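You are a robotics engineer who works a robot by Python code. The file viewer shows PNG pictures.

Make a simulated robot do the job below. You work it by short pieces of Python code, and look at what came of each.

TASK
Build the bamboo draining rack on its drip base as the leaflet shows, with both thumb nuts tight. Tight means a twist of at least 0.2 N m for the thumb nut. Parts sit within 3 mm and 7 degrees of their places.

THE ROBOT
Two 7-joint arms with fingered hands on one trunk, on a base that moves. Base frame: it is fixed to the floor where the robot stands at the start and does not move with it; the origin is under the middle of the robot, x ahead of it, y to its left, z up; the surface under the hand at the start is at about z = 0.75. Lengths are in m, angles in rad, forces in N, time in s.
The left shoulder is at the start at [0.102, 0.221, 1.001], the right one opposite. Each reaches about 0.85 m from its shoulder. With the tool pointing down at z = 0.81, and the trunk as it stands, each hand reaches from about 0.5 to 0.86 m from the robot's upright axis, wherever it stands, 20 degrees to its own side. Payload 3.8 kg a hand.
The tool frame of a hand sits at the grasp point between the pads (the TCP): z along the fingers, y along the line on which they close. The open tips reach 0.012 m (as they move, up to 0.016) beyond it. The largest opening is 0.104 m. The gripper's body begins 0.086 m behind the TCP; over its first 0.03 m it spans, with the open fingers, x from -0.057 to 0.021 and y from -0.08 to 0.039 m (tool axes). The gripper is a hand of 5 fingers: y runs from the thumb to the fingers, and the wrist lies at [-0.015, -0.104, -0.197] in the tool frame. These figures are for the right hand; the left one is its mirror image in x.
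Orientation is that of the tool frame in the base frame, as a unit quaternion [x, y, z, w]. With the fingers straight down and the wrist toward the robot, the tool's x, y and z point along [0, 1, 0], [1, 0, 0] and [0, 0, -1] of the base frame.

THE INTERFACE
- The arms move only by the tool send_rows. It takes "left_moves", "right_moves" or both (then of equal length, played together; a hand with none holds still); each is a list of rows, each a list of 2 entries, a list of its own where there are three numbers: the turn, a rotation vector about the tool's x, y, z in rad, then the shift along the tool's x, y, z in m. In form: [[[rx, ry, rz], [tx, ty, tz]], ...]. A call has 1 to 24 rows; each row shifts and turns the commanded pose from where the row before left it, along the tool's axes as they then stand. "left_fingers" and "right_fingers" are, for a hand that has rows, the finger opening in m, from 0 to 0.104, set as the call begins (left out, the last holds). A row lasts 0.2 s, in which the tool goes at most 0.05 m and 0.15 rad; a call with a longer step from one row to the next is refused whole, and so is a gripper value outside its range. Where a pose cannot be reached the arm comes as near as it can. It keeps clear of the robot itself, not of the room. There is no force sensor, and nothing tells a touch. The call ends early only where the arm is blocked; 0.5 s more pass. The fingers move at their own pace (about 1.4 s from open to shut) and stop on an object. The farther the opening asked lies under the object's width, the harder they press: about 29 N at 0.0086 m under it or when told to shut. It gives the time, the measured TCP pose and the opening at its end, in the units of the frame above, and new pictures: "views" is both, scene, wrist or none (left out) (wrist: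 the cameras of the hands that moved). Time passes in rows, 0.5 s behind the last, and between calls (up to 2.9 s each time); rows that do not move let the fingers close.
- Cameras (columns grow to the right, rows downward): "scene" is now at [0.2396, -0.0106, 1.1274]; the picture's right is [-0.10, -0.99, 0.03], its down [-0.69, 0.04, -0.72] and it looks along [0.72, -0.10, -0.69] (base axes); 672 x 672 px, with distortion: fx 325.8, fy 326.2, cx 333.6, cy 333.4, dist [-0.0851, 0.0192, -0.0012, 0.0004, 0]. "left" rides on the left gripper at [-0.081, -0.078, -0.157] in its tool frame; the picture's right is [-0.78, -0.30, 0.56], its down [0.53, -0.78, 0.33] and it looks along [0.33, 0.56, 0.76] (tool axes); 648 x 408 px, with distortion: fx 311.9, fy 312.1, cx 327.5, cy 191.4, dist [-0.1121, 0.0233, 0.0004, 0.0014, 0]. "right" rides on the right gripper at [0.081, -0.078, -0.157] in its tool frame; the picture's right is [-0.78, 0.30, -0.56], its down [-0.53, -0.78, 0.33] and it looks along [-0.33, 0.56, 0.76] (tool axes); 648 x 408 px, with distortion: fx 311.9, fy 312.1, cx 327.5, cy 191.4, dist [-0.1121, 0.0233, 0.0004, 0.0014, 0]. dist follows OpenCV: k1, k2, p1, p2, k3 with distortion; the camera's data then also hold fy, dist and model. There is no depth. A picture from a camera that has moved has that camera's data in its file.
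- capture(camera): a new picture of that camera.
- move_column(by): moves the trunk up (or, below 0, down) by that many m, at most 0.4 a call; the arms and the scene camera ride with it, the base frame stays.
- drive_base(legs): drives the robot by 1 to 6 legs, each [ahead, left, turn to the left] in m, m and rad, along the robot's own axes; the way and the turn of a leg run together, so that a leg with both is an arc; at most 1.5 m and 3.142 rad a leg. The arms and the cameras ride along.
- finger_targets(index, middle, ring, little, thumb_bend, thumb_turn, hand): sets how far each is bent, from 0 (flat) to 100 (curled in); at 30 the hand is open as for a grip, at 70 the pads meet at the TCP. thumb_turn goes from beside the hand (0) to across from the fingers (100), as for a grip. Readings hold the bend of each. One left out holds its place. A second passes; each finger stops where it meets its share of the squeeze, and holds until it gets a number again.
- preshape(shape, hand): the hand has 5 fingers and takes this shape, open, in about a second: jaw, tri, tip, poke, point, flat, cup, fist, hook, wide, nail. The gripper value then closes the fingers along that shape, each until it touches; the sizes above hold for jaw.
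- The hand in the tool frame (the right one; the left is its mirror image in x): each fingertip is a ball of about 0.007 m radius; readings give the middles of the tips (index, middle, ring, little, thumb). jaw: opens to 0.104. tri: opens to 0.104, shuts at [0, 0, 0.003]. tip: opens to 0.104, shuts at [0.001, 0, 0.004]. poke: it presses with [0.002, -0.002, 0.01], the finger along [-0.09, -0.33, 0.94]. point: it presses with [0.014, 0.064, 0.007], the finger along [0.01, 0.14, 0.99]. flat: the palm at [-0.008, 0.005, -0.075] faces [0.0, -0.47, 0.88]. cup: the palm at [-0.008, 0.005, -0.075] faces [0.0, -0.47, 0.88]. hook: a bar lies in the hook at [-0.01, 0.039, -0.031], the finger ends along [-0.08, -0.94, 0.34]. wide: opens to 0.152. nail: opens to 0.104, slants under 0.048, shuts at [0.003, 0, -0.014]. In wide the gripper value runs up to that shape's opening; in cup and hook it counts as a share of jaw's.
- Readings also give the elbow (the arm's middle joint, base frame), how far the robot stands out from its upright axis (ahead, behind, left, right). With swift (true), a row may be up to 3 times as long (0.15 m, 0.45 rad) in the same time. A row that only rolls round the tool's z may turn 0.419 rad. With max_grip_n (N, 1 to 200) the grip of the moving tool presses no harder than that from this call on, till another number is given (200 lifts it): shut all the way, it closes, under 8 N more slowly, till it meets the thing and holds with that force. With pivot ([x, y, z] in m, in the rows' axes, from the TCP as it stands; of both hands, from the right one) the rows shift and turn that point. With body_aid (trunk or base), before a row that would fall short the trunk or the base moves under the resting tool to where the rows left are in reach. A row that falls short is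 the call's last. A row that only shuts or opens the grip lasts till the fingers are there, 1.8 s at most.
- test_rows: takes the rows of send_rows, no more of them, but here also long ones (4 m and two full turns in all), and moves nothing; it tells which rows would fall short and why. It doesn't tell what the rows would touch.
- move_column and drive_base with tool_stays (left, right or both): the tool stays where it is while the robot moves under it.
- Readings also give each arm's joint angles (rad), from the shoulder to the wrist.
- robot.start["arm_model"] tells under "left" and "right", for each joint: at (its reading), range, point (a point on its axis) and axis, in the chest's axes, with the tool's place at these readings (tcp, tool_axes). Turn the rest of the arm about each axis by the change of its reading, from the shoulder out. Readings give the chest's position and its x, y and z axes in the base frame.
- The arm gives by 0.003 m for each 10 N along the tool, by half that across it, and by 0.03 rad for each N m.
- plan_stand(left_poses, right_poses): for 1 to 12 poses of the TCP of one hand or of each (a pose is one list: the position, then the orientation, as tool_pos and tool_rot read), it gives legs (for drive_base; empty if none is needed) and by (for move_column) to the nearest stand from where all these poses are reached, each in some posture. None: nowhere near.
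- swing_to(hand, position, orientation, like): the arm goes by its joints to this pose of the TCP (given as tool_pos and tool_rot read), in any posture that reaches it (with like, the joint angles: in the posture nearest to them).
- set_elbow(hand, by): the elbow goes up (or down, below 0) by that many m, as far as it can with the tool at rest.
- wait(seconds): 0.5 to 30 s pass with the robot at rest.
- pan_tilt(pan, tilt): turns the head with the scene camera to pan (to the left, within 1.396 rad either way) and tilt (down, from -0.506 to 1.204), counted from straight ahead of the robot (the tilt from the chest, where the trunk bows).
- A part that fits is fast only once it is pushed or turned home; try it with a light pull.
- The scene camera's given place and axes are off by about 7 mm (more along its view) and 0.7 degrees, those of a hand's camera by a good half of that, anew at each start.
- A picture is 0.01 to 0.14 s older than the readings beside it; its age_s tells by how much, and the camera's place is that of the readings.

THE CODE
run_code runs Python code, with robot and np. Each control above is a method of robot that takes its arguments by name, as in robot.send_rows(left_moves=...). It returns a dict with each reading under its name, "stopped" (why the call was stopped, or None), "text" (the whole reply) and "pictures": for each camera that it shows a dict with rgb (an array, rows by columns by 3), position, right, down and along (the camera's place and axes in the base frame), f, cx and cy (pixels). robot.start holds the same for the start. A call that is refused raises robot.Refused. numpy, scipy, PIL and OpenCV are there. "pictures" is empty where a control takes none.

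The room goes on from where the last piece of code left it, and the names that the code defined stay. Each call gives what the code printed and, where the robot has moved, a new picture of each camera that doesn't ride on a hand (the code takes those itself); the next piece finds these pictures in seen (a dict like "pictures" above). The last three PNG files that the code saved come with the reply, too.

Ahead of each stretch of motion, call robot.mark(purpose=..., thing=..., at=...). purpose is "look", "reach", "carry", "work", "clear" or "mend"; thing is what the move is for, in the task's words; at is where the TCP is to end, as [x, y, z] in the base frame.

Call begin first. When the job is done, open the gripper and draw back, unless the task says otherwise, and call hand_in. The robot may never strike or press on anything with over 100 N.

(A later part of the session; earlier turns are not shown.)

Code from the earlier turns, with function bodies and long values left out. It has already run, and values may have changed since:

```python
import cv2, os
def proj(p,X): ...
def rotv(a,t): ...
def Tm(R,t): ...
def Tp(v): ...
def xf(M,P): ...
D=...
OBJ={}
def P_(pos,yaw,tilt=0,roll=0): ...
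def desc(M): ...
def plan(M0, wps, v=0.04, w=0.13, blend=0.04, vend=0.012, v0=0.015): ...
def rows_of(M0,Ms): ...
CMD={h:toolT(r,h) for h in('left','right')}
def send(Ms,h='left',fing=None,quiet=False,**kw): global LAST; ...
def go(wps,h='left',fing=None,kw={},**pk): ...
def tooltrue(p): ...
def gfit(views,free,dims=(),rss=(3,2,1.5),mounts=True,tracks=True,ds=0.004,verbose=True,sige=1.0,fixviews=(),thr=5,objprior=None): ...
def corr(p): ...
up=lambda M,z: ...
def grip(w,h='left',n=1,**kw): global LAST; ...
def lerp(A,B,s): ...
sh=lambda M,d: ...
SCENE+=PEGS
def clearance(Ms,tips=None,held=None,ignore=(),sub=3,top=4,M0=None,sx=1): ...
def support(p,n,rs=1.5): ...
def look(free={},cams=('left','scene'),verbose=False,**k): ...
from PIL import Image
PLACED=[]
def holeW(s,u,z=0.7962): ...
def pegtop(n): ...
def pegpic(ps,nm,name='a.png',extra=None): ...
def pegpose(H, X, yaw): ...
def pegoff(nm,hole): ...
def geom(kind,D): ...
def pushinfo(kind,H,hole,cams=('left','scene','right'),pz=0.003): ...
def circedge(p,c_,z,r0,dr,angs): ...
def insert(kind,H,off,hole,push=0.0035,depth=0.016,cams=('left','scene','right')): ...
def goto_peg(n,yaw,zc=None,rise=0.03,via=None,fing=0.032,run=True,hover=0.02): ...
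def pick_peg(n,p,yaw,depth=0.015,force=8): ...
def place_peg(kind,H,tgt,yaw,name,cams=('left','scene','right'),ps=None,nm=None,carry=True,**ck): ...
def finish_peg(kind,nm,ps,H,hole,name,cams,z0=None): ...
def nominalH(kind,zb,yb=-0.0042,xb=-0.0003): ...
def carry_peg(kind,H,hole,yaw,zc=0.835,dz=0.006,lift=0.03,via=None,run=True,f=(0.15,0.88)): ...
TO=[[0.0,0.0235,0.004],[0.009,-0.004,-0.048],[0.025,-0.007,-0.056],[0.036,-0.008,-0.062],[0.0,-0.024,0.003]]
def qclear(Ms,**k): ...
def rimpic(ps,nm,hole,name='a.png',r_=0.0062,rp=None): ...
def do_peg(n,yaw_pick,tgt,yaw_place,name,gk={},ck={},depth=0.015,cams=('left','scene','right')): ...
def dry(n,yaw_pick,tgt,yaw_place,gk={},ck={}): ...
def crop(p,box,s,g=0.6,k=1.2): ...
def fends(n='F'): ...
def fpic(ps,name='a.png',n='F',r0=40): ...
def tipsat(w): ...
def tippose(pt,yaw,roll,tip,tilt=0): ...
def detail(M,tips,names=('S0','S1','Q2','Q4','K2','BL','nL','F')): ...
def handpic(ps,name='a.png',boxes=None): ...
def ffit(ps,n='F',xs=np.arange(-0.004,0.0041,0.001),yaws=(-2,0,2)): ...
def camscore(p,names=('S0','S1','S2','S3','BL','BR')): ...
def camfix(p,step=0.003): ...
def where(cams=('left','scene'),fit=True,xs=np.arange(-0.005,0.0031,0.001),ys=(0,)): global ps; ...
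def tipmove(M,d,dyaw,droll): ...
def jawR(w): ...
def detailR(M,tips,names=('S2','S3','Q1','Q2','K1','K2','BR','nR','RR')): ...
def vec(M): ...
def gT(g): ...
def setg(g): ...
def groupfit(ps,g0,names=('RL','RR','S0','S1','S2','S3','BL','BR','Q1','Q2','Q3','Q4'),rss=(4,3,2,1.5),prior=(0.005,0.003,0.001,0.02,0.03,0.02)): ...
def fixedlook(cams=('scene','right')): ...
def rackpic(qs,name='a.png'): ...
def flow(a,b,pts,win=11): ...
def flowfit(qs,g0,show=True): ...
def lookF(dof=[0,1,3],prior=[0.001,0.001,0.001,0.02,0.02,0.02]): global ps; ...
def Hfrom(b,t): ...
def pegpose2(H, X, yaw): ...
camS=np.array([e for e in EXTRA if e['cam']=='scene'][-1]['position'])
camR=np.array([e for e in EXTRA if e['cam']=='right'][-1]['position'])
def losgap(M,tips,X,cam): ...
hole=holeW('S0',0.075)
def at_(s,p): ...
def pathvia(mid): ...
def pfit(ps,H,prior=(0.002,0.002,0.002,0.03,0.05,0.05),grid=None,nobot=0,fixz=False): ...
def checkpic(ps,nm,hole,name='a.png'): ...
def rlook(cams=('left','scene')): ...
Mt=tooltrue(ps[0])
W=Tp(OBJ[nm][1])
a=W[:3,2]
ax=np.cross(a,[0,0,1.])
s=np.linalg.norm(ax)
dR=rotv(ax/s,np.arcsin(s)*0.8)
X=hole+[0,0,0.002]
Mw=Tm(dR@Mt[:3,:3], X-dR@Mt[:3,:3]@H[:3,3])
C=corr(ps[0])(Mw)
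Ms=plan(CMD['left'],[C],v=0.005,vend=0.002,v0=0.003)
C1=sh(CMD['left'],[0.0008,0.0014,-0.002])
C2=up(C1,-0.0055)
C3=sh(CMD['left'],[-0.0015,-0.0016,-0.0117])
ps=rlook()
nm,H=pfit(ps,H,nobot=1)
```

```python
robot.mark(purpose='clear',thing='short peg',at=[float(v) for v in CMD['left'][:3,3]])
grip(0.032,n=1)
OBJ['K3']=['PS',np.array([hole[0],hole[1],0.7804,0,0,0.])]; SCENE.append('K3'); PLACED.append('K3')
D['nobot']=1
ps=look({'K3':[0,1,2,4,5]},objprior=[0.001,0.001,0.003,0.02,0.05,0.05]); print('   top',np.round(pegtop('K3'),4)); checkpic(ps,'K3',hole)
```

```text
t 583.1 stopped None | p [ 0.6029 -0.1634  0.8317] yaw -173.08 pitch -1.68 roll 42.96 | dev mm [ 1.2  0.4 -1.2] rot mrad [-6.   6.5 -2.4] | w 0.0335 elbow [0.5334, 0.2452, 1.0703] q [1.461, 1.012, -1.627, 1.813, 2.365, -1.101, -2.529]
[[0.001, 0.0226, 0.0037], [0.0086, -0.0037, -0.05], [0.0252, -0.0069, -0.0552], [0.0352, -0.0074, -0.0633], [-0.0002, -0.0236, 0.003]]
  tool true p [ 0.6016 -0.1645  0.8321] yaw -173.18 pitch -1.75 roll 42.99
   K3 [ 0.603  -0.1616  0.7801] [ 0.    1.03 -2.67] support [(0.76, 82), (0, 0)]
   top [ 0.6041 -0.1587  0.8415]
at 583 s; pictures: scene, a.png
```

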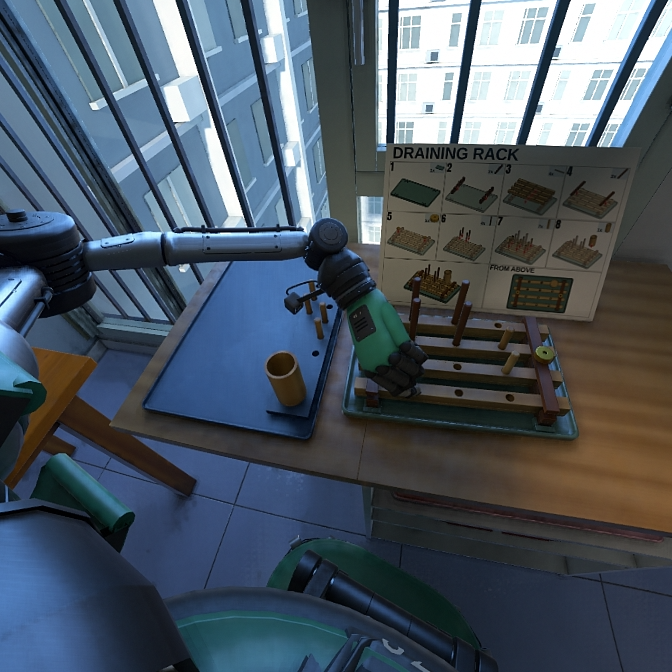

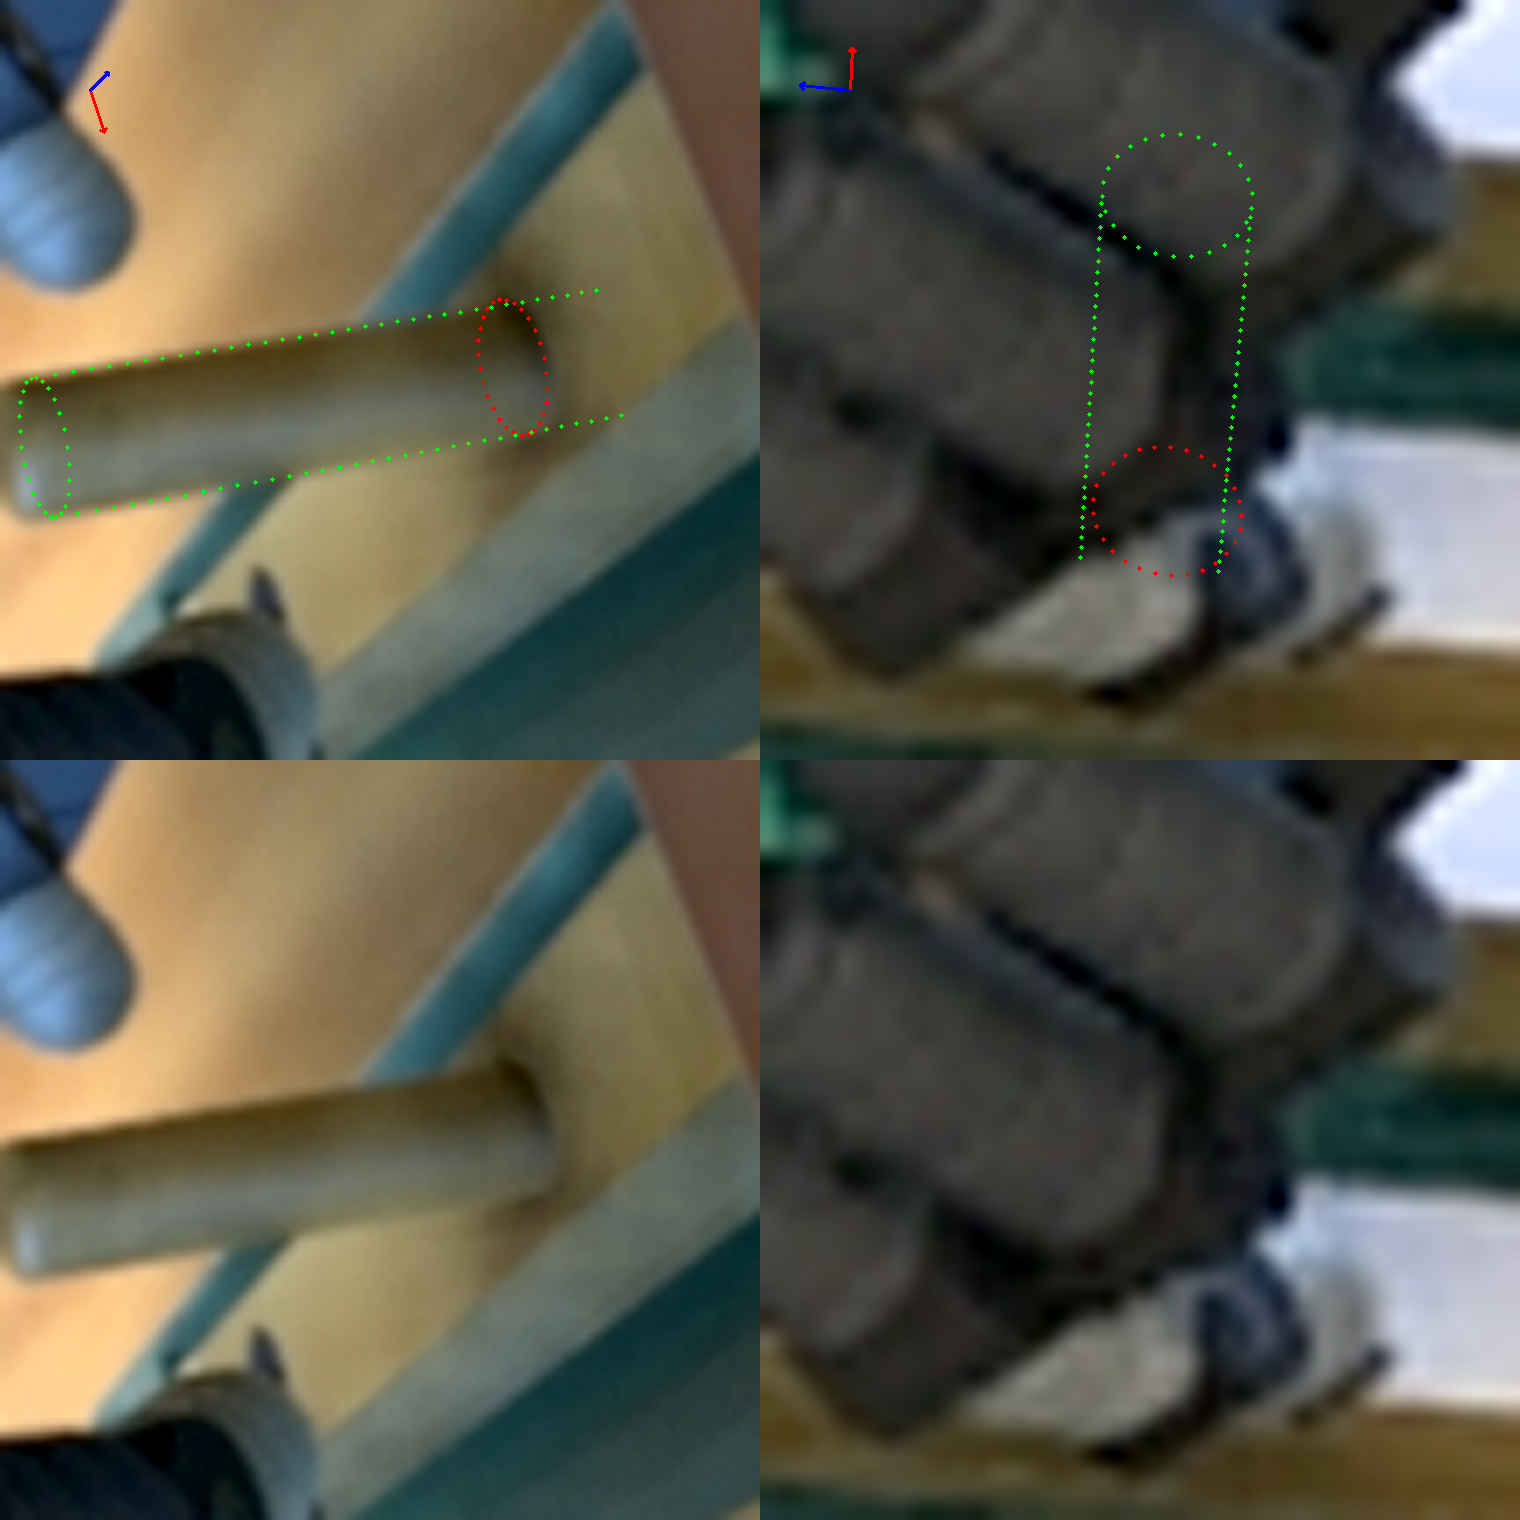

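```python
p=ps[0]; uv=proj(p,np.array([hole,hole+[0,0,0.046]])); print(uv)
c_=uv.mean(0); box=(int(c_[0]-70),int(c_[1]-50),int(c_[0]+60),int(c_[1]+50))
im=crop(p,box,9,0.7,1.2); 
im=np.array(im).copy()
th=np.linspace(0,2*np.pi,30)
for z,col in[(0.7962,(255,0,0)),(0.842,(0,255,0)),(0.846,(0,255,255))]:
    for u in proj(p,np.c_[hole[0]+0.0055*np.cos(th),hole[1]+0.0055*np.sin(th),z+0*th]): cv2.circle(im,(int((u[0]-box[0]+0.5)*9),int((u[1]-box[1]+0.5)*9)),1,col,-1)
Image.fromarray(im).save('a.png'); print(p['position'],camscore(p))
```

```text
[[390.2863 240.7154]
 [319.4337 252.2678]]
[0.6574 0.0043 0.8896] 0.827220602526725
at 583 s; pictures: a.png
```

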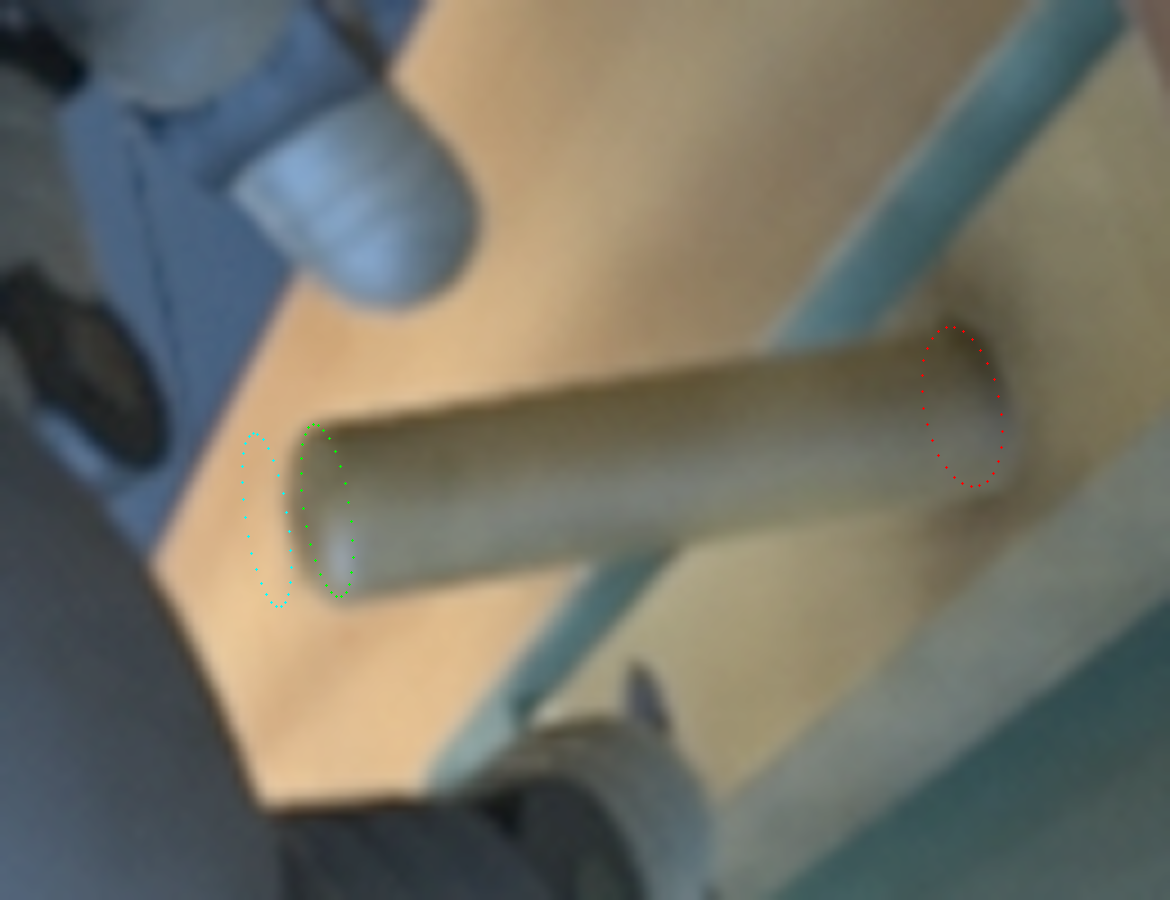

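```python
OBJ['K3'][1]=np.array([hole[0],hole[1],0.7804,0,0,0.])
print(TO, tipsat(0.032))
tc=[[-0.0015,0.0081,0.0039],[0.007,-0.003,-0.053],[0.025,-0.0069,-0.0598],[0.0359,-0.0069,-0.0659],[0.0005,-0.0133,0.0034]]
for tgt in [('S1',0.0),('S1',0.075)]:
    h_=holeW(*tgt); print(tgt,h_)
    res=[]
    for yaw in range(-180,1,15):
        for roll in (0,15,25,35):
            for tilt in (0,):
                F=P_((h_[0],h_[1],0.8305),yaw,tilt,roll)
                q=qclear([F,up(F,0.02)],tips=TO,top=1)
                res.append((q[0][0],yaw,roll,tilt,q[0][1:]))
    for r_ in sorted(res,key=lambda r:-r[0])[:22]: print('  ',r_)
```

```text
[[0.0, 0.0235, 0.004], [0.009, -0.004, -0.048], [0.025, -0.007, -0.056], [0.036, -0.008, -0.062], [0.0, -0.024, 0.003]] [[0.0, 0.0238, 0.004], [0.009, -0.004, -0.048], [0.025, -0.007, -0.056], [0.036, -0.008, -0.062], [0.0, -0.024, 0.003]]
('S1', 0.0) [ 0.6512 -0.2358  0.7962]
   (np.float64(24.2), -120, 35, 0, ('S1', 'f0', np.float64(0.0)))
   (np.float64(24.2), -105, 35, 0, ('S1', 'f0', np.float64(0.0)))
   (np.float64(24.2), -90, 35, 0, ('S1', 'f0', np.float64(0.0)))
   (np.float64(24.2), -75, 35, 0, ('S1', 'f0', np.float64(0.0)))
   (np.float64(23.3), -60, 35, 0, ('K2', 'f0', np.float64(0.0)))
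   (np.float64(22.2), -105, 25, 0, ('Q2', 'f3', np.float64(0.0)))
   (np.float64(22.1), -120, 25, 0, ('Q2', 'f3', np.float64(0.0)))
   (np.float64(22.1), -90, 25, 0, ('Q2', 'f3', np.float64(0.0)))
   (np.float64(20.3), -135, 35, 0, ('Q2', 'th', np.float64(0.0)))
   (np.float64(20.0), -45, 35, 0, ('Q2', 'f3', np.float64(0.0)))
   (np.float64(18.7), -75, 25, 0, ('Q2', 'f3', np.float64(0.0)))
   (np.float64(18.5), -135, 25, 0, ('Q4', 'th', np.float64(0.0)))
   (np.float64(17.9), -135, 15, 0, ('Q2', 'f3', np.float64(0.0)))
   (np.float64(15.2), -30, 35, 0, ('Q2', 'f0', np.float64(0.0)))
   (np.float64(14.0), -60, 25, 0, ('Q2', 'f3', np.float64(0.0)))
   (np.float64(13.9), -120, 15, 0, ('Q2', 'f3', np.float64(0.0)))
   (np.float64(13.3), -150, 15, 0, ('Q2', 'th', np.float64(0.0)))
   (np.float64(13.2), -135, 0, 0, ('Q2', 'th', np.float64(0.0)))
   (np.float64(13.0), -150, 25, 0, ('Q4', 'th', np.float64(0.0)))
   (np.float64(12.1), -105, 15, 0, ('Q2', 'f3', np.float64(0.0)))
   (np.float64(11.9), -90, 15, 0, ('Q2', 'f3', np.float64(0.0)))
   (np.float64(11.3), -45, 25, 0, ('Q2', 'f3', np.float64(0.0)))
('S1', 0.075) [ 0.6505 -0.1608  0.7962]
   (np.float64(22.5), -75, 35, 0, ('nL', 'th', np.float64(0.0)))
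   (np.float64(18.7), -90, 25, 0, ('nL', 'th', np.float64(0.0)))
   (np.float64(18.6), -90, 35, 0, ('nL', 'th', np.float64(0.0)))
   (np.float64(17.7), -75, 25, 0, ('Q4', 'f3', np.float64(0.0)))
   (np.float64(16.2), -105, 25, 0, ('nL', 'th', np.float64(0.0)))
   (np.float64(16.2), -105, 35, 0, ('nL', 'th', np.float64(0.0)))
   (np.float64(16.1), -60, 35, 0, ('K3', 'th', np.float64(0.0)))
   (np.float64(15.7), -120, 25, 0, ('nL', 'th', np.float64(0.0)))
   (np.float64(15.6), -135, 15, 0, ('K3', 'f0', np.float64(0.0)))
   (np.float64(15.3), -120, 35, 0, ('nL', 'th', np.float64(0.0)))
   (np.float64(13.0), -60, 25, 0, ('Q4', 'f3', np.float64(0.0)))
   (np.float64(12.8), -120, 15, 0, ('Q4', 'f3', np.float64(0.0)))
   (np.float64(12.3), -135, 0, 0, ('Q4', 'th', np.float64(0.0)))
   (np.float64(12.1), -135, 25, 0, ('K3', 'f0', np.float64(0.0)))
   (np.float64(10.9), -105, 15, 0, ('Q4', 'f3', np.float64(0.0)))
   (np.float64(10.7), -90, 15, 0, ('Q4', 'f3', np.float64(0.0)))
   (np.float64(10.1), -45, 25, 0, ('Q4', 'f3', np.float64(0.0)))
   (np.float64(8.3), -150, 15, 0, ('K3', 'f0', np.float64(0.0)))
   (np.float64(8.0), -75, 15, 0, ('Q4', 'f3', np.float64(0.0)))
   (np.float64(7.8), -135, 35, 0, ('K3', 'f0', np.float64(0.0)))
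   (np.float64(7.1), -45, 35, 0, ('K3', 'th', np.float64(0.0)))
   (np.float64(6.4), -30, 15, 0, ('K3', 'th', np.float64(0.0)))
at 583 s; pictures: none, as the robot has not moved
```

```python
print(camS,camR)
for tgt in [('S1',0.0),('S1',0.075),('S0',0.0),('S0',-0.075)]:
    h_=holeW(*tgt); print(tgt)
    for yaw,roll in [(-60,0),(-90,0),(-60,25),(-75,25),(-90,25),(-105,25),(-120,25),(-135,15),(-135,0),(-135,25),(-150,15)]:
        F=P_((h_[0],h_[1],0.850),yaw,0,roll); cam=xf(F,np.array([-0.081,-0.078,-0.157]))
        t_=robot.test_rows(left_moves=rows_of(CMD['left'],[P_((0.62,-0.12,0.9),-125,0,20),up(F,0.04),F,up(F,-0.02)]))['text'].split('\n')[0]
        print('  ',yaw,roll,'S',losgap(F,tc,h_,camS),'R',losgap(F,tc,h_,camR),'cam-hole',np.round(cam-h_,3),t_[:40])
for n in ['p2','p3','p4','p5']:
    t=pegtop(n); print(n,t)
    for yaw,roll in [(-60,25),(-75,25),(-90,25),(-105,25),(-120,25),(-135,15),(-135,25)]:
        G=P_((t[0],t[1],t[2]-0.011),yaw,0,roll); q=qclear([up(G,0.03),G],tips=TO,ignore=(n,),top=2)
        t_=robot.test_rows(left_moves=rows_of(CMD['left'],[P_((0.62,-0.12,0.9),-125,0,20),up(G,0.06),G]))['text'].split('\n')[0]
        print('  ',yaw,roll,[(float(a),b,c) for a,b,c,d in q[:2]],t_[:40])
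```

```text
[ 0.3367 -0.1363  1.2454] [ 0.4931 -0.4119  1.3283]
('S1', 0.0)
   -60 0 S (np.float64(12.0), 'cam') R (np.float64(11.0), 'f0') cam-hole [-0.109  0.027  0.211] every row is in reach
   -90 0 S (np.float64(22.4), 'th') R (np.float64(7.3), 'f0') cam-hole [-0.081  0.078  0.211] every row is in reach
   -60 25 S (np.float64(0.6), 'wrist') R (np.float64(-0.3), 'f0') cam-hole [-0.16  -0.002  0.162] every row is in reach
   -75 25 S (np.float64(8.6), 'cam') R (np.float64(-6.1), 'f0') cam-hole [-0.155  0.039  0.162] every row is in reach
   -90 25 S (np.float64(21.0), 'cam') R (np.float64(-4.4), 'f0') cam-hole [-0.14   0.078  0.162] every row is in reach
   -105 25 S (np.float64(23.8), 'f0') R (np.float64(-5.2), 'f0') cam-hole [-0.115  0.112  0.162] every row is in reach
   -120 25 S (np.float64(22.1), 'f0') R (np.float64(-0.0), 'f0') cam-hole [-0.082  0.137  0.162] every row is in reach
   -135 15 S (np.float64(19.8), 'f0') R (np.float64(2.7), 'f0') cam-hole [-0.029  0.139  0.184] every row is in reach
   -135 0 S (np.float64(19.1), 'f0') R (np.float64(0.4), 'f0') cam-hole [-0.002  0.112  0.211] every row is in reach
   -135 25 S (np.float64(20.1), 'f0') R (np.float64(3.2), 'f0') cam-hole [-0.044  0.154  0.162] every row is in reach
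   -150 15 S (np.float64(18.2), 'f0') R (np.float64(6.0), 'f0') cam-hole [0.008 0.142 0.184] every row is in reach
('S1', 0.075)
   -60 0 S (np.float64(14.4), 'cam') R (np.float64(13.6), 'f0') cam-hole [-0.109  0.027  0.211] every row is in reach
   -90 0 S (np.float64(21.9), 'f0') R (np.float64(10.6), 'f0') cam-hole [-0.081  0.078  0.211] every row is in reach
   -60 25 S (np.float64(14.9), 'cam') R (np.float64(4.3), 'f0') cam-hole [-0.16  -0.002  0.162] every row is in reach
   -75 25 S (np.float64(21.5), 'cam') R (np.float64(4.9), 'f0') cam-hole [-0.155  0.039  0.162] every row is in reach
   -90 25 S (np.float64(23.1), 'f0') R (np.float64(3.1), 'f0') cam-hole [-0.14   0.078  0.162] every row is in reach
   -105 25 S (np.float64(21.4), 'f0') R (np.float64(4.7), 'f0') cam-hole [-0.115  0.112  0.162] every row is in reach
   -120 25 S (np.float64(17.6), 'f0') R (np.float64(7.2), 'f0') cam-hole [-0.082  0.137  0.162] every row is in reach
   -135 15 S (np.float64(17.4), 'f0') R (np.float64(9.9), 'f0') cam-hole [-0.029  0.139  0.184] every row is in reach
   -135 0 S (np.float64(16.8), 'f0') R (np.float64(8.9), 'f0') cam-hole [-0.002  0.112  0.211] every row is in reach
   -135 25 S (np.float64(15.7), 'f0') R (np.float64(9.8), 'f0') cam-hole [-0.044  0.154  0.162] every row is in reach
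   -150 15 S (np.float64(15.2), 'f0') R (np.float64(11.4), 'f0') cam-hole [0.008 0.142 0.184] every row is in reach
('S0', 0.0)
   -60 0 S (np.float64(-5.0), 'cam') R (np.float64(7.6), 'f0') cam-hole [-0.109  0.027  0.211] every row is in reach
   -90 0 S (np.float64(19.1), 'th') R (np.float64(3.5), 'f0') cam-hole [-0.081  0.078  0.211] every row is in reach
   -60 25 S (np.float64(-19.3), 'wrist') R (np.float64(-8.2), 'f0') cam-hole [-0.16  -0.002  0.162] every row is in reach
   -75 25 S (np.float64(7.6), 'wrist') R (np.float64(-7.8), 'f0') cam-hole [-0.155  0.039  0.162] every row is in reach
   -90 25 S (np.float64(19.2), 'th') R (np.float64(-6.8), 'f0') cam-hole [-0.14   0.078  0.162] every row is in reach
   -105 25 S (np.float64(21.5), 'f0') R (np.float64(-4.3), 'f0') cam-hole [-0.115  0.112  0.162] every row is in reach
   -120 25 S (np.float64(19.1), 'f0') R (np.float64(-0.6), 'f0') cam-hole [-0.082  0.137  0.162] every row is in reach
   -135 15 S (np.float64(17.3), 'f0') R (np.float64(2.7), 'f0') cam-hole [-0.029  0.139  0.184] every row is in reach
   -135 0 S (np.float64(16.6), 'f0') R (np.float64(0.6), 'f0') cam-hole [-0.002  0.112  0.211] every row is in reach
   -135 25 S (np.float64(12.1), 'f0') R (np.float64(2.8), 'f0') cam-hole [-0.044  0.154  0.162] every row is in reach
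   -150 15 S (np.float64(15.6), 'f0') R (np.float64(5.0), 'f0') cam-hole [0.008 0.142 0.184] every row is in reach
('S0', -0.075)
   -60 0 S (np.float64(13.3), 'th') R (np.float64(5.7), 'f0') cam-hole [-0.109  0.027  0.211] every row is in reach
   -90 0 S (np.float64(17.6), 'cam') R (np.float64(1.6), 'f0') cam-hole [-0.081  0.078  0.211] every row is in reach
   -60 25 S (np.float64(-4.6), 'wrist') R (np.float64(-13.8), 'palm') cam-hole [-0.16  -0.002  0.162] every row is in reach
   -75 25 S (np.float64(-3.7), 'wrist') R (np.float64(-11.7), 'palm') cam-hole [-0.155  0.039  0.162] every row is in reach
   -90 25 S (np.float64(12.4), 'cam') R (np.float64(-10.7), 'f1') cam-hole [-0.14   0.078  0.162] every row is in reach
   -105 25 S (np.float64(22.0), 'cam') R (np.float64(-4.2), 'f1') cam-hole [-0.115  0.112  0.162] every row is in reach
   -120 25 S (np.float64(23.3), 'f0') R (np.float64(-7.0), 'f0') cam-hole [-0.082  0.137  0.162] every row is in reach
   -135 15 S (np.float64(21.0), 'f0') R (np.float64(-5.1), 'f0') cam-hole [-0.029  0.139  0.184] every row is in reach
   -135 0 S (np.float64(20.3), 'f0') R (np.float64(-7.4), 'f0') cam-hole [-0.002  0.112  0.211] every row is in reach
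   -135 25 S (np.float64(21.6), 'f0') R (np.float64(-4.4), 'f0') cam-hole [-0.044  0.154  0.162] every row is in reach
   -150 15 S (np.float64(19.3), 'f0') R (np.float64(-1.7), 'f0') cam-hole [0.008 0.142 0.184] every row is in reach
p2 [0.7115 0.0083 0.8167]
   -60 25 [(20.0, 'p3', 'f0'), (28.9, 'block', 'f0')] every row is in reach
   -75 25 [(26.1, 'p3', 'f0'), (29.1, 'block', 'f0')] every row is in reach
   -90 25 [(29.3, 'block', 'f0'), (31.8, 'p3', 'f0')] every row is in reach
   -105 25 [(27.1, 'p3', 'th'), (29.2, 'block', 'f0')] every row is in reach
   -120 25 [(21.0, 'p3', 'th'), (29.0, 'block', 'f0')] every row is in reach
   -135 15 [(15.2, 'p3', 'th'), (24.4, 'p4', 'th')] every row is in reach
   -135 25 [(14.7, 'p3', 'th'), (26.0, 'p4', 'th')] every row is in reach
p3 [0.7516 0.0076 0.8167]
   -60 25 [(15.7, 'p2', 'th'), (22.7, 'p4', 'th')] every row is in reach
   -75 25 [(16.5, 'p4', 'th'), (24.3, 'p2', 'th')] every row is in reach
   -90 25 [(10.6, 'p4', 'th'), (29.3, 'block', 'f0')] every row is in reach
   -105 25 [(3.4, 'p4', 'th'), (25.1, 'p2', 'f0')] every row is in reach
   -120 25 [(-3.7, 'p4', 'th'), (17.1, 'p2', 'f0')] every row is in reach
   -135 15 [(-2.8, 'p4', 'th'), (11.8, 'p2', 'f0')] every row is in reach
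   -135 25 [(-4.6, 'p4', 'th'), (8.9, 'p2', 'f0')] every row is in reach
p4 [0.7725 0.0454 0.8167]
   -60 25 [(17.9, 'p3', 'f0'), (19.8, 'p5', 'f0')] every row is in reach
   -75 25 [(9.7, 'p3', 'f0'), (25.9, 'p5', 'f0')] every row is in reach
   -90 25 [(2.4, 'p3', 'f0'), (28.9, 'block', 'f0')] every row is in reach
   -105 25 [(-1.1, 'p3', 'f0'), (27.0, 'p5', 'th')] every row is in reach
   -120 25 [(0.9, 'p3', 'f0'), (20.8, 'p5', 'th')] every row is in reach
   -135 15 [(5.1, 'p3', 'f0'), (15.0, 'p5', 'th')] every row is in reach
   -135 25 [(6.3, 'p3', 'f0'), (14.6, 'p5', 'th')] every row is in reach
p5 [0.8124 0.0448 0.8167]
   -60 25 [(15.6, 'p4', 'th'), (28.9, 'block', 'f0')] every row is in reach
   -75 25 [(24.2, 'p4', 'th'), (28.9, 'block', 'f0')] every row is in reach
   -90 25 [(28.9, 'block', 'f0'), (32.0, 'p4', 'th')] every row is in reach
   -105 25 [(25.0, 'p4', 'f0'), (28.9, 'block', 'f0')] every row is in reach
   -120 25 [(17.0, 'p4', 'f0'), (24.6, 'p3', 'f0')] every row is in reach
   -135 15 [(11.7, 'p4', 'f0'), (25.2, 'p3', 'f0')] every row is in reach
   -135 25 [(8.8, 'p4', 'f0'), (23.7, 'p3', 'f0')] every row is in reach
at 583 s; pictures: scene
```

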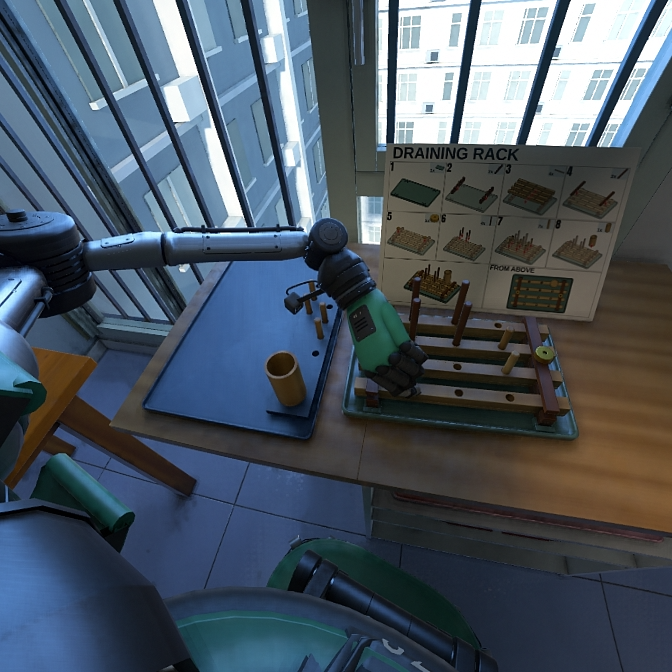

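```python
def gpose(n,yaw,roll,depth=0.012):
    t=pegtop(n); R=P_((0,0,0),yaw,0,roll)[:3,:3]; return Tm(R,np.array([t[0],t[1],t[2]-depth])-R@np.array([-0.0006,-0.0008,0.001]))
def chk(Ms,held=None,tips=None,ignore=(),top=5,M0=None):
    nb=D['nobot']; D['nobot']=0; o=clearance(Ms,M0=CMD['left'] if M0 is None else M0,held=held,tips=tips,ignore=ignore,top=top); D['nobot']=nb
    idx=np.unique(np.linspace(0,len(Ms)-1,min(len(Ms),24)).round().astype(int))
    t_=robot.test_rows(left_moves=rows_of(CMD['left'],[Ms[i] for i in idx]))['text'].split('\n')[0]; print(' ',len(Ms),'rows;',t_); return o,t_.startswith('every')
G=gpose('p2',-105,25); Hov=up(G,0.03); M=CMD['left']
Ms=plan(M,[sh(M,[0,0.006,0.025]),P_((0.625,-0.115,0.885),-140,0,30),P_((0.69,-0.02,0.868),-110,0,25),up(Hov,0.008),Hov],v=0.04,w=0.14,blend=0.018,vend=0.007,v0=0.01)
chk(Ms); chk(Ms+[G],ignore=('p2','K3'))
```

```text
clearance mm [(9.4, 'K3', 'th', 0.03), (16.9, 'p2', 'th', 1.0), (28.9, 'S0', 'th', 0.0), (30.2, 'S1', 'th', 0.0), (30.9, 'p3', 'th', 1.0)]
  13 rows; every row is in reach
  clearance mm [(26.8, 'p3', 'th', 0.98), (28.9, 'S0', 'th', 0.0), (29.6, 'block', 'th', 1.0), (30.2, 'S1', 'th', 0.0), (38.2, 'nL', 'th', 0.0)]
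  14 rows; every row is in reach
at 583 s; pictures: scene
```

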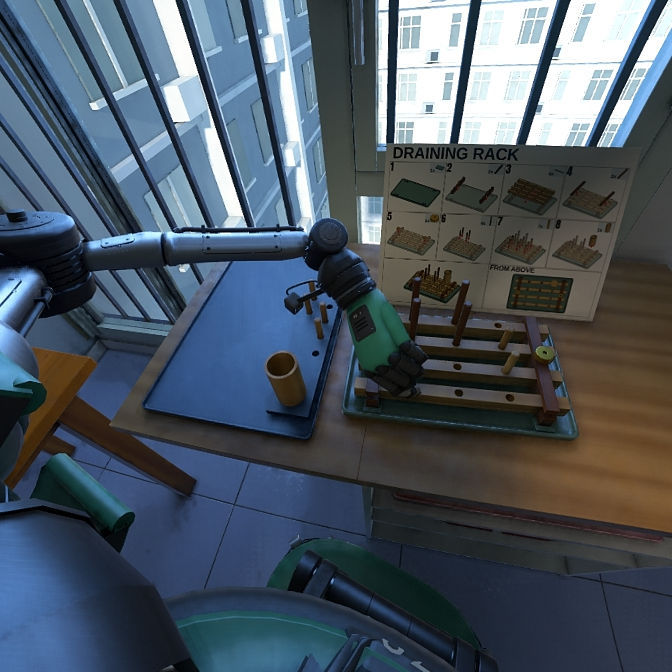

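```python
robot.mark(purpose='reach',thing='short peg',at=[float(v) for v in G[:3,3]])
send(Ms)
D['nobot']=0
ps=rlook()
gfit(ps,{'p2':[0,1,4,5]},mounts=False,tracks=False,ds=0.002,thr=3,verbose=False,objprior=[0.001,0.001,0.001,0.02,0.02,0.02])
print(desc(tooltrue(ps[0])),pegtop('p2'),np.degrees(OBJ['p2'][1][3:]),[support(p,'p2') for p in ps]); pegpic(ps,'p2')
```

```text
["left joints allow a turn about the tool's z of: [2.967, -0.524]"]
t 586.2 stopped None | p [0.7129 0.009  0.8351] yaw -104.68 pitch -0.42 roll 24.85 | dev mm [ 1.4  1.5 -0.8] rot mrad [-6.3  4.4  5.6] | w 0.0335 elbow [0.4332, 0.3354, 1.1091] q [1.508, 1.497, -1.632, 1.991, 1.99, -0.693, -1.485]
  scores [0.83, 0.95] [0.001, 0.0226, 0.0037] [-0.0002, -0.0236, 0.003]
p [0.7119 0.0093 0.8362] yaw -105.13 pitch -0.26 roll 24.71 [0.7112 0.0083 0.8167] [ 0.     -0.5188 -0.2902] [(0.8, 90), (0.92, 86)]
at 586 s; pictures: scene, a.png
```

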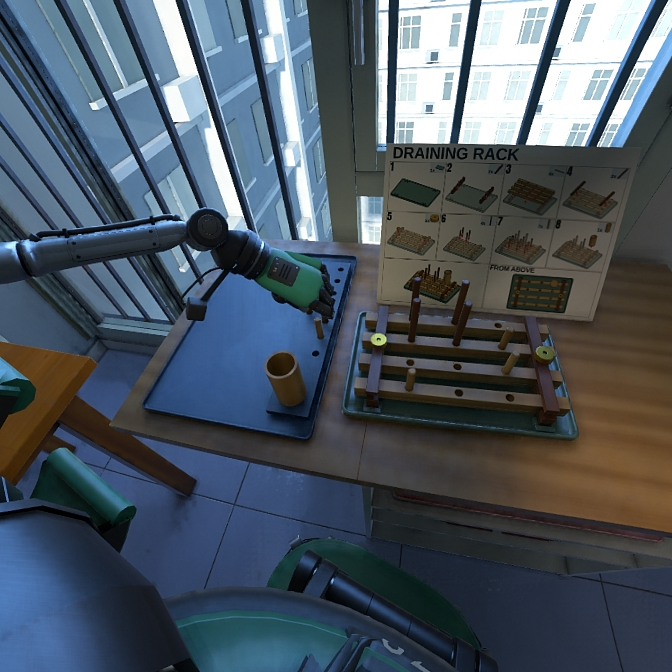

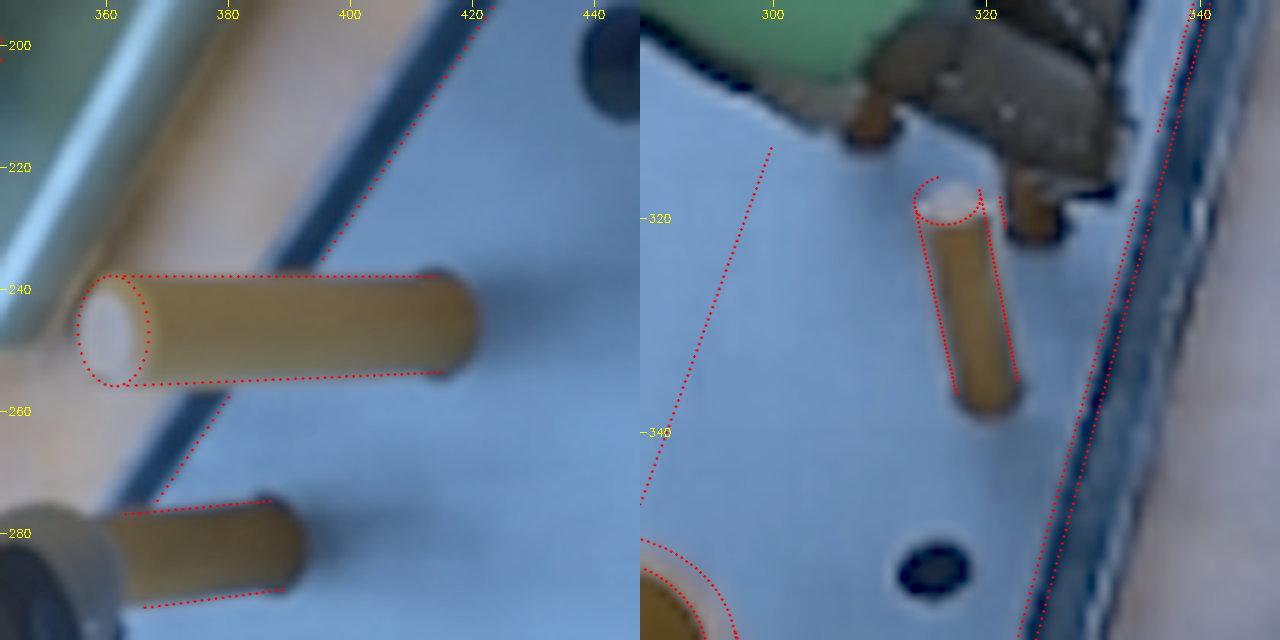

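```python
def pick2(n,p,yaw,roll,depth=0.012):
    Gw=gpose(n,yaw,roll,depth); G=corr(p)(Gw)
    go(G,v=0.016,vend=0.004,v0=0.007,kw=dict(quiet=True)); grip(0.0,max_grip_n=8); SCENE.remove(n)
    D['nobot']=1; ps=rlook(); H=np.linalg.inv(tooltrue(ps[0]))@Tp(OBJ[n][1]); print('  prior in-hand',np.round(H[:3,3]*1000,1))
    nm,H=pfit(ps,H,prior=(0.001,0.001,0.001,0.03,0.02,0.02),nobot=1,fixz=True); pegpic(ps,nm); return nm,ps,H
nm,ps,H=pick2('p2',ps[0],-105,25)
```

```text
["left joints allow a turn about the tool's z of: [3.142, -0.349]"]
t 589.1 stopped None | p [0.7109 0.0053 0.805 ] yaw -104.84 pitch 0.04 roll 25.40 | dev mm [ 0.3 -0.4 -0.5] rot mrad [-4.1 -1.   0.6] | w 0.0087 elbow [0.4375, 0.3316, 1.1031] q [1.449, 1.47, -1.66, 1.969, 1.979, -0.613, -1.529]
[[-0.002, 0.0095, 0.0041], [0.0093, -0.0031, -0.0507], [0.0246, -0.0075, -0.0585], [0.0365, -0.0084, -0.0647], [-0.0009, -0.0109, 0.0013]]
  scores [0.89, 0.95] [-0.002, 0.0095, 0.0041] [-0.0009, -0.0109, 0.0013]
  prior in-hand [-19.9  -3.2  44.7]
  tool p [0.71   0.0051 0.8041] yaw -105.10 pitch -0.19 roll 25.29 | in hand low [-19.9  -2.9  44.7] top [  6.4  -2.  -10.9] | tilt [-0.14  0.64] [(0.13, 54), (1.0, 21)]
at 589 s; pictures: scene, a.png
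```

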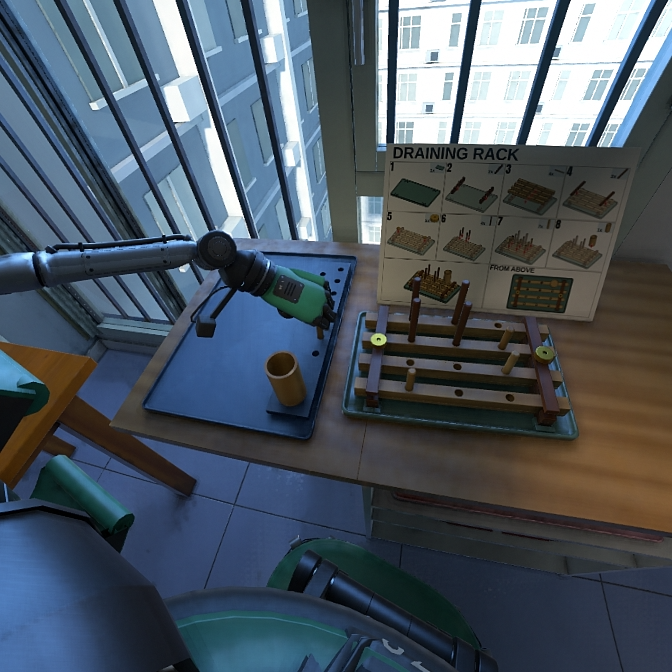

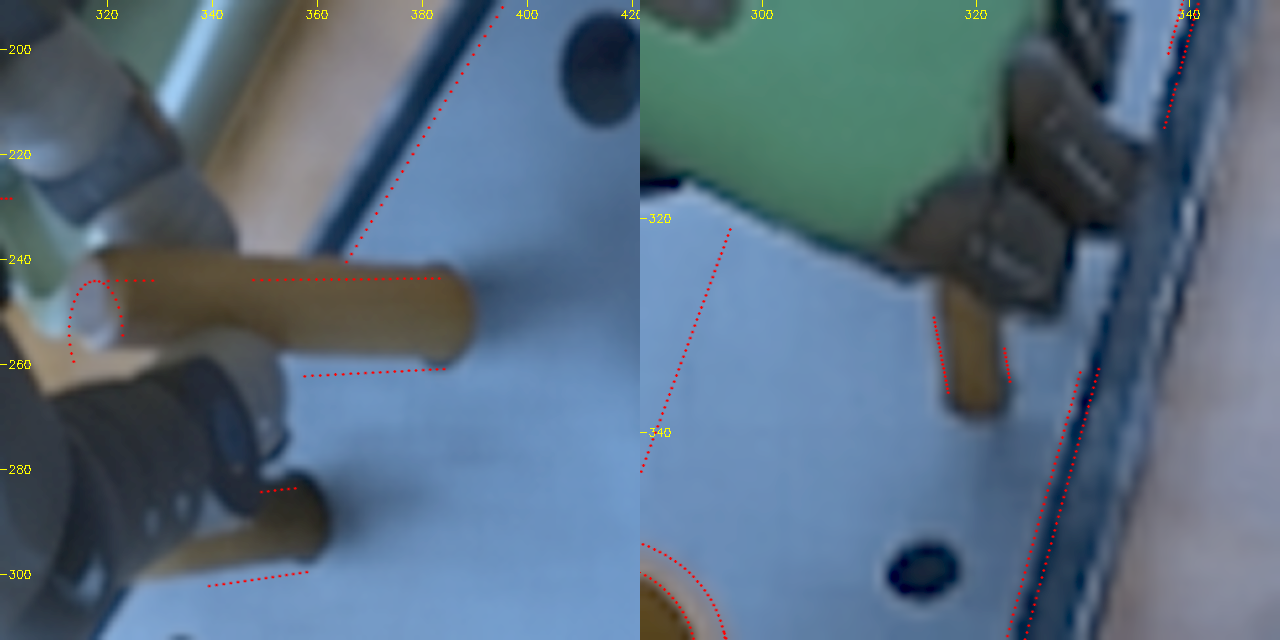

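```python
hole=holeW('S1',0.0)
robot.mark(purpose='carry',thing='short peg',at=[float(hole[0]),float(hole[1]),0.830])
C1=sh(CMD['left'],[0.0008,0.002,0.003]); send([C1,up(C1,0.004),up(C1,0.009)])
ps=rlook()
def Hfrom(low,top):
    low=np.array(low,float); top=np.array(top,float); z=(top-low)/np.linalg.norm(top-low); x=np.cross([0,1.,0],z); x/=np.linalg.norm(x); return Tm(np.c_[x,np.cross(z,x),z],low)
H=Hfrom([-0.0198,-0.0035,0.045],[0.0048,0.0008,-0.0113])
nm,H=pfit(ps,H,prior=(0.002,0.002,0.001,0.03,0.04,0.04),nobot=1,fixz=True,grid=(5,3,2,1.5)); pegpic(ps,nm)
```

```text
["left joints allow a turn about the tool's z of: [3.142, -0.524]"]
t 590.2 stopped None | p [0.7126 0.0086 0.8172] yaw -104.60 pitch -0.01 roll 25.38 | dev mm [ 1.2  0.9 -0.3] rot mrad [-4.9 -0.4  4.7] | w 0.0088 elbow [0.4331, 0.3366, 1.1027] q [1.463, 1.485, -1.639, 1.981, 1.983, -0.644, -1.515]
  scores [0.9, 0.95] [-0.0005, 0.0085, 0.0041] [0.0002, -0.0116, 0.0017]
  tool p [0.7114 0.0074 0.8165] yaw -105.09 pitch -0.19 roll 25.36 | in hand low [-21.7  -2.2  44. ] top [  4.9   0.7 -11.4] | tilt [-0.42  2.47] [(0.81, 63), (1.0, 31)]
at 590 s; pictures: scene, a.png
```

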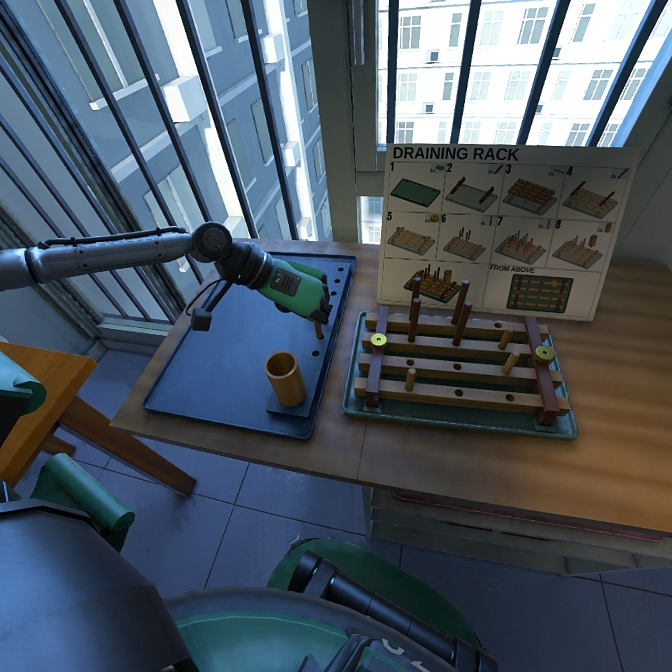

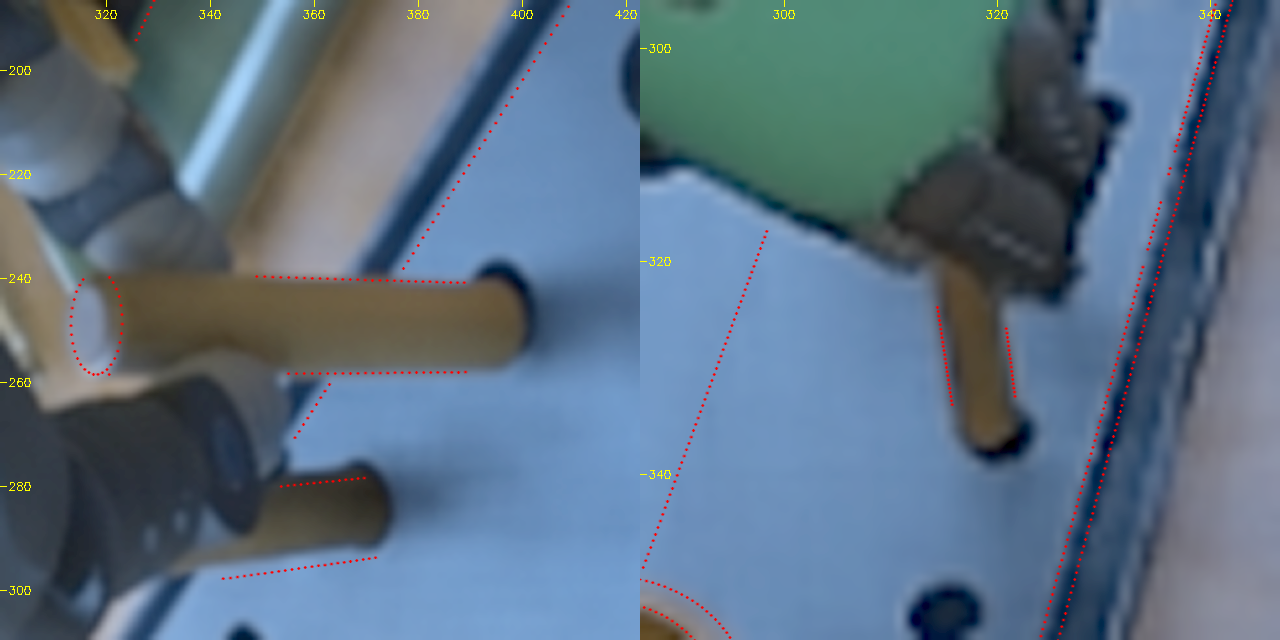

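```python
def carry2(H,hole,yaw,zc=0.852,dz=0.007,lift=0.03,via=None,f=(0.15,0.85)):
    M=CMD['left'].copy(); T_=sh(pegpose2(H,hole+[0,0,dz],yaw),[0.0006,0.0005,-0.0005]); zt=T_[2,3]+zc-(hole[2]+dz)
    a=up(M,lift); b=lerp(M,T_,f[0]); b[2,3]=max(zt-0.01,a[2,3]+0.004); c_=lerp(M,T_,f[1]); c_[2,3]=zt; vs=[]
    for v in (via or []):
        m=lerp(M,T_,v[2]); m[:3,3]=[v[0],v[1],zt]; vs.append(m)
    if vs: c_[:2,3]=0.25*vs[-1][:2,3]+0.75*T_[:2,3]
    Ms=plan(M,[a,b]+vs+[c_,up(T_,0.014),T_],v=0.04,w=0.14,blend=0.018,vend=0.004,v0=0.007); print('  end',desc(T_))
    o,ok=chk(Ms[1:],held=('PS',H),top=7,M0=Ms[0]); return Ms,o,ok
Ms,o,ok=carry2(H,hole,-105,via=[(0.655,-0.11,0.5)])
if ok and min(x[0] for x in o if x[1] not in('S0','S1','S2','S3','block'))>7:
    send(Ms); ps=rlook(); nm,H=pfit(ps,H); off=pegoff(nm,hole); checkpic(ps,nm,hole)
```

```text
end p [ 0.6524 -0.2354  0.8518] yaw -105.00 pitch -2.68 roll 25.61
  clearance mm [(7.9, 'S1', 'held', 1.0), (15.6, 'block', 'held', 0.0), (27.3, 'p3', 'th', 0.0), (27.6, 'Q4', 'th', 0.58), (28.2, 'Q2', 'f3', 1.0), (30.5, 'nL', 'held', 0.36), (32.4, 'S2', 'held', 1.0)]
  11 rows; every row is in reach
["left joints allow a turn about the tool's z of: [3.316, -2.793]"]
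t 593.1 stopped None | p [ 0.6539 -0.2341  0.8518] yaw -104.92 pitch -2.88 roll 25.56 | dev mm [1.5 1.3 0. ] rot mrad [-3.2  1.7  1.4] | w 0.0077 elbow [0.5557, 0.2161, 1.0806] q [1.553, 0.894, -1.639, 2.063, 1.183, -0.642, -0.389]
  scores [0.86, 0.93] [-0.0005, 0.0085, 0.0041] [-0.0009, -0.0111, 0.002]
  tool p [ 0.6511 -0.2345  0.8517] yaw -105.26 pitch -3.19 roll 25.63 | in hand low [-21.6  -0.9  43.9] top [  4.8   0.  -11.6] | tilt [ 0.42 -2.34] [(0.53, 73), (0.91, 55)]
   lower end - hole mm [-1.15 -0.27  6.53]
at 593 s; pictures: scene, a.png
```

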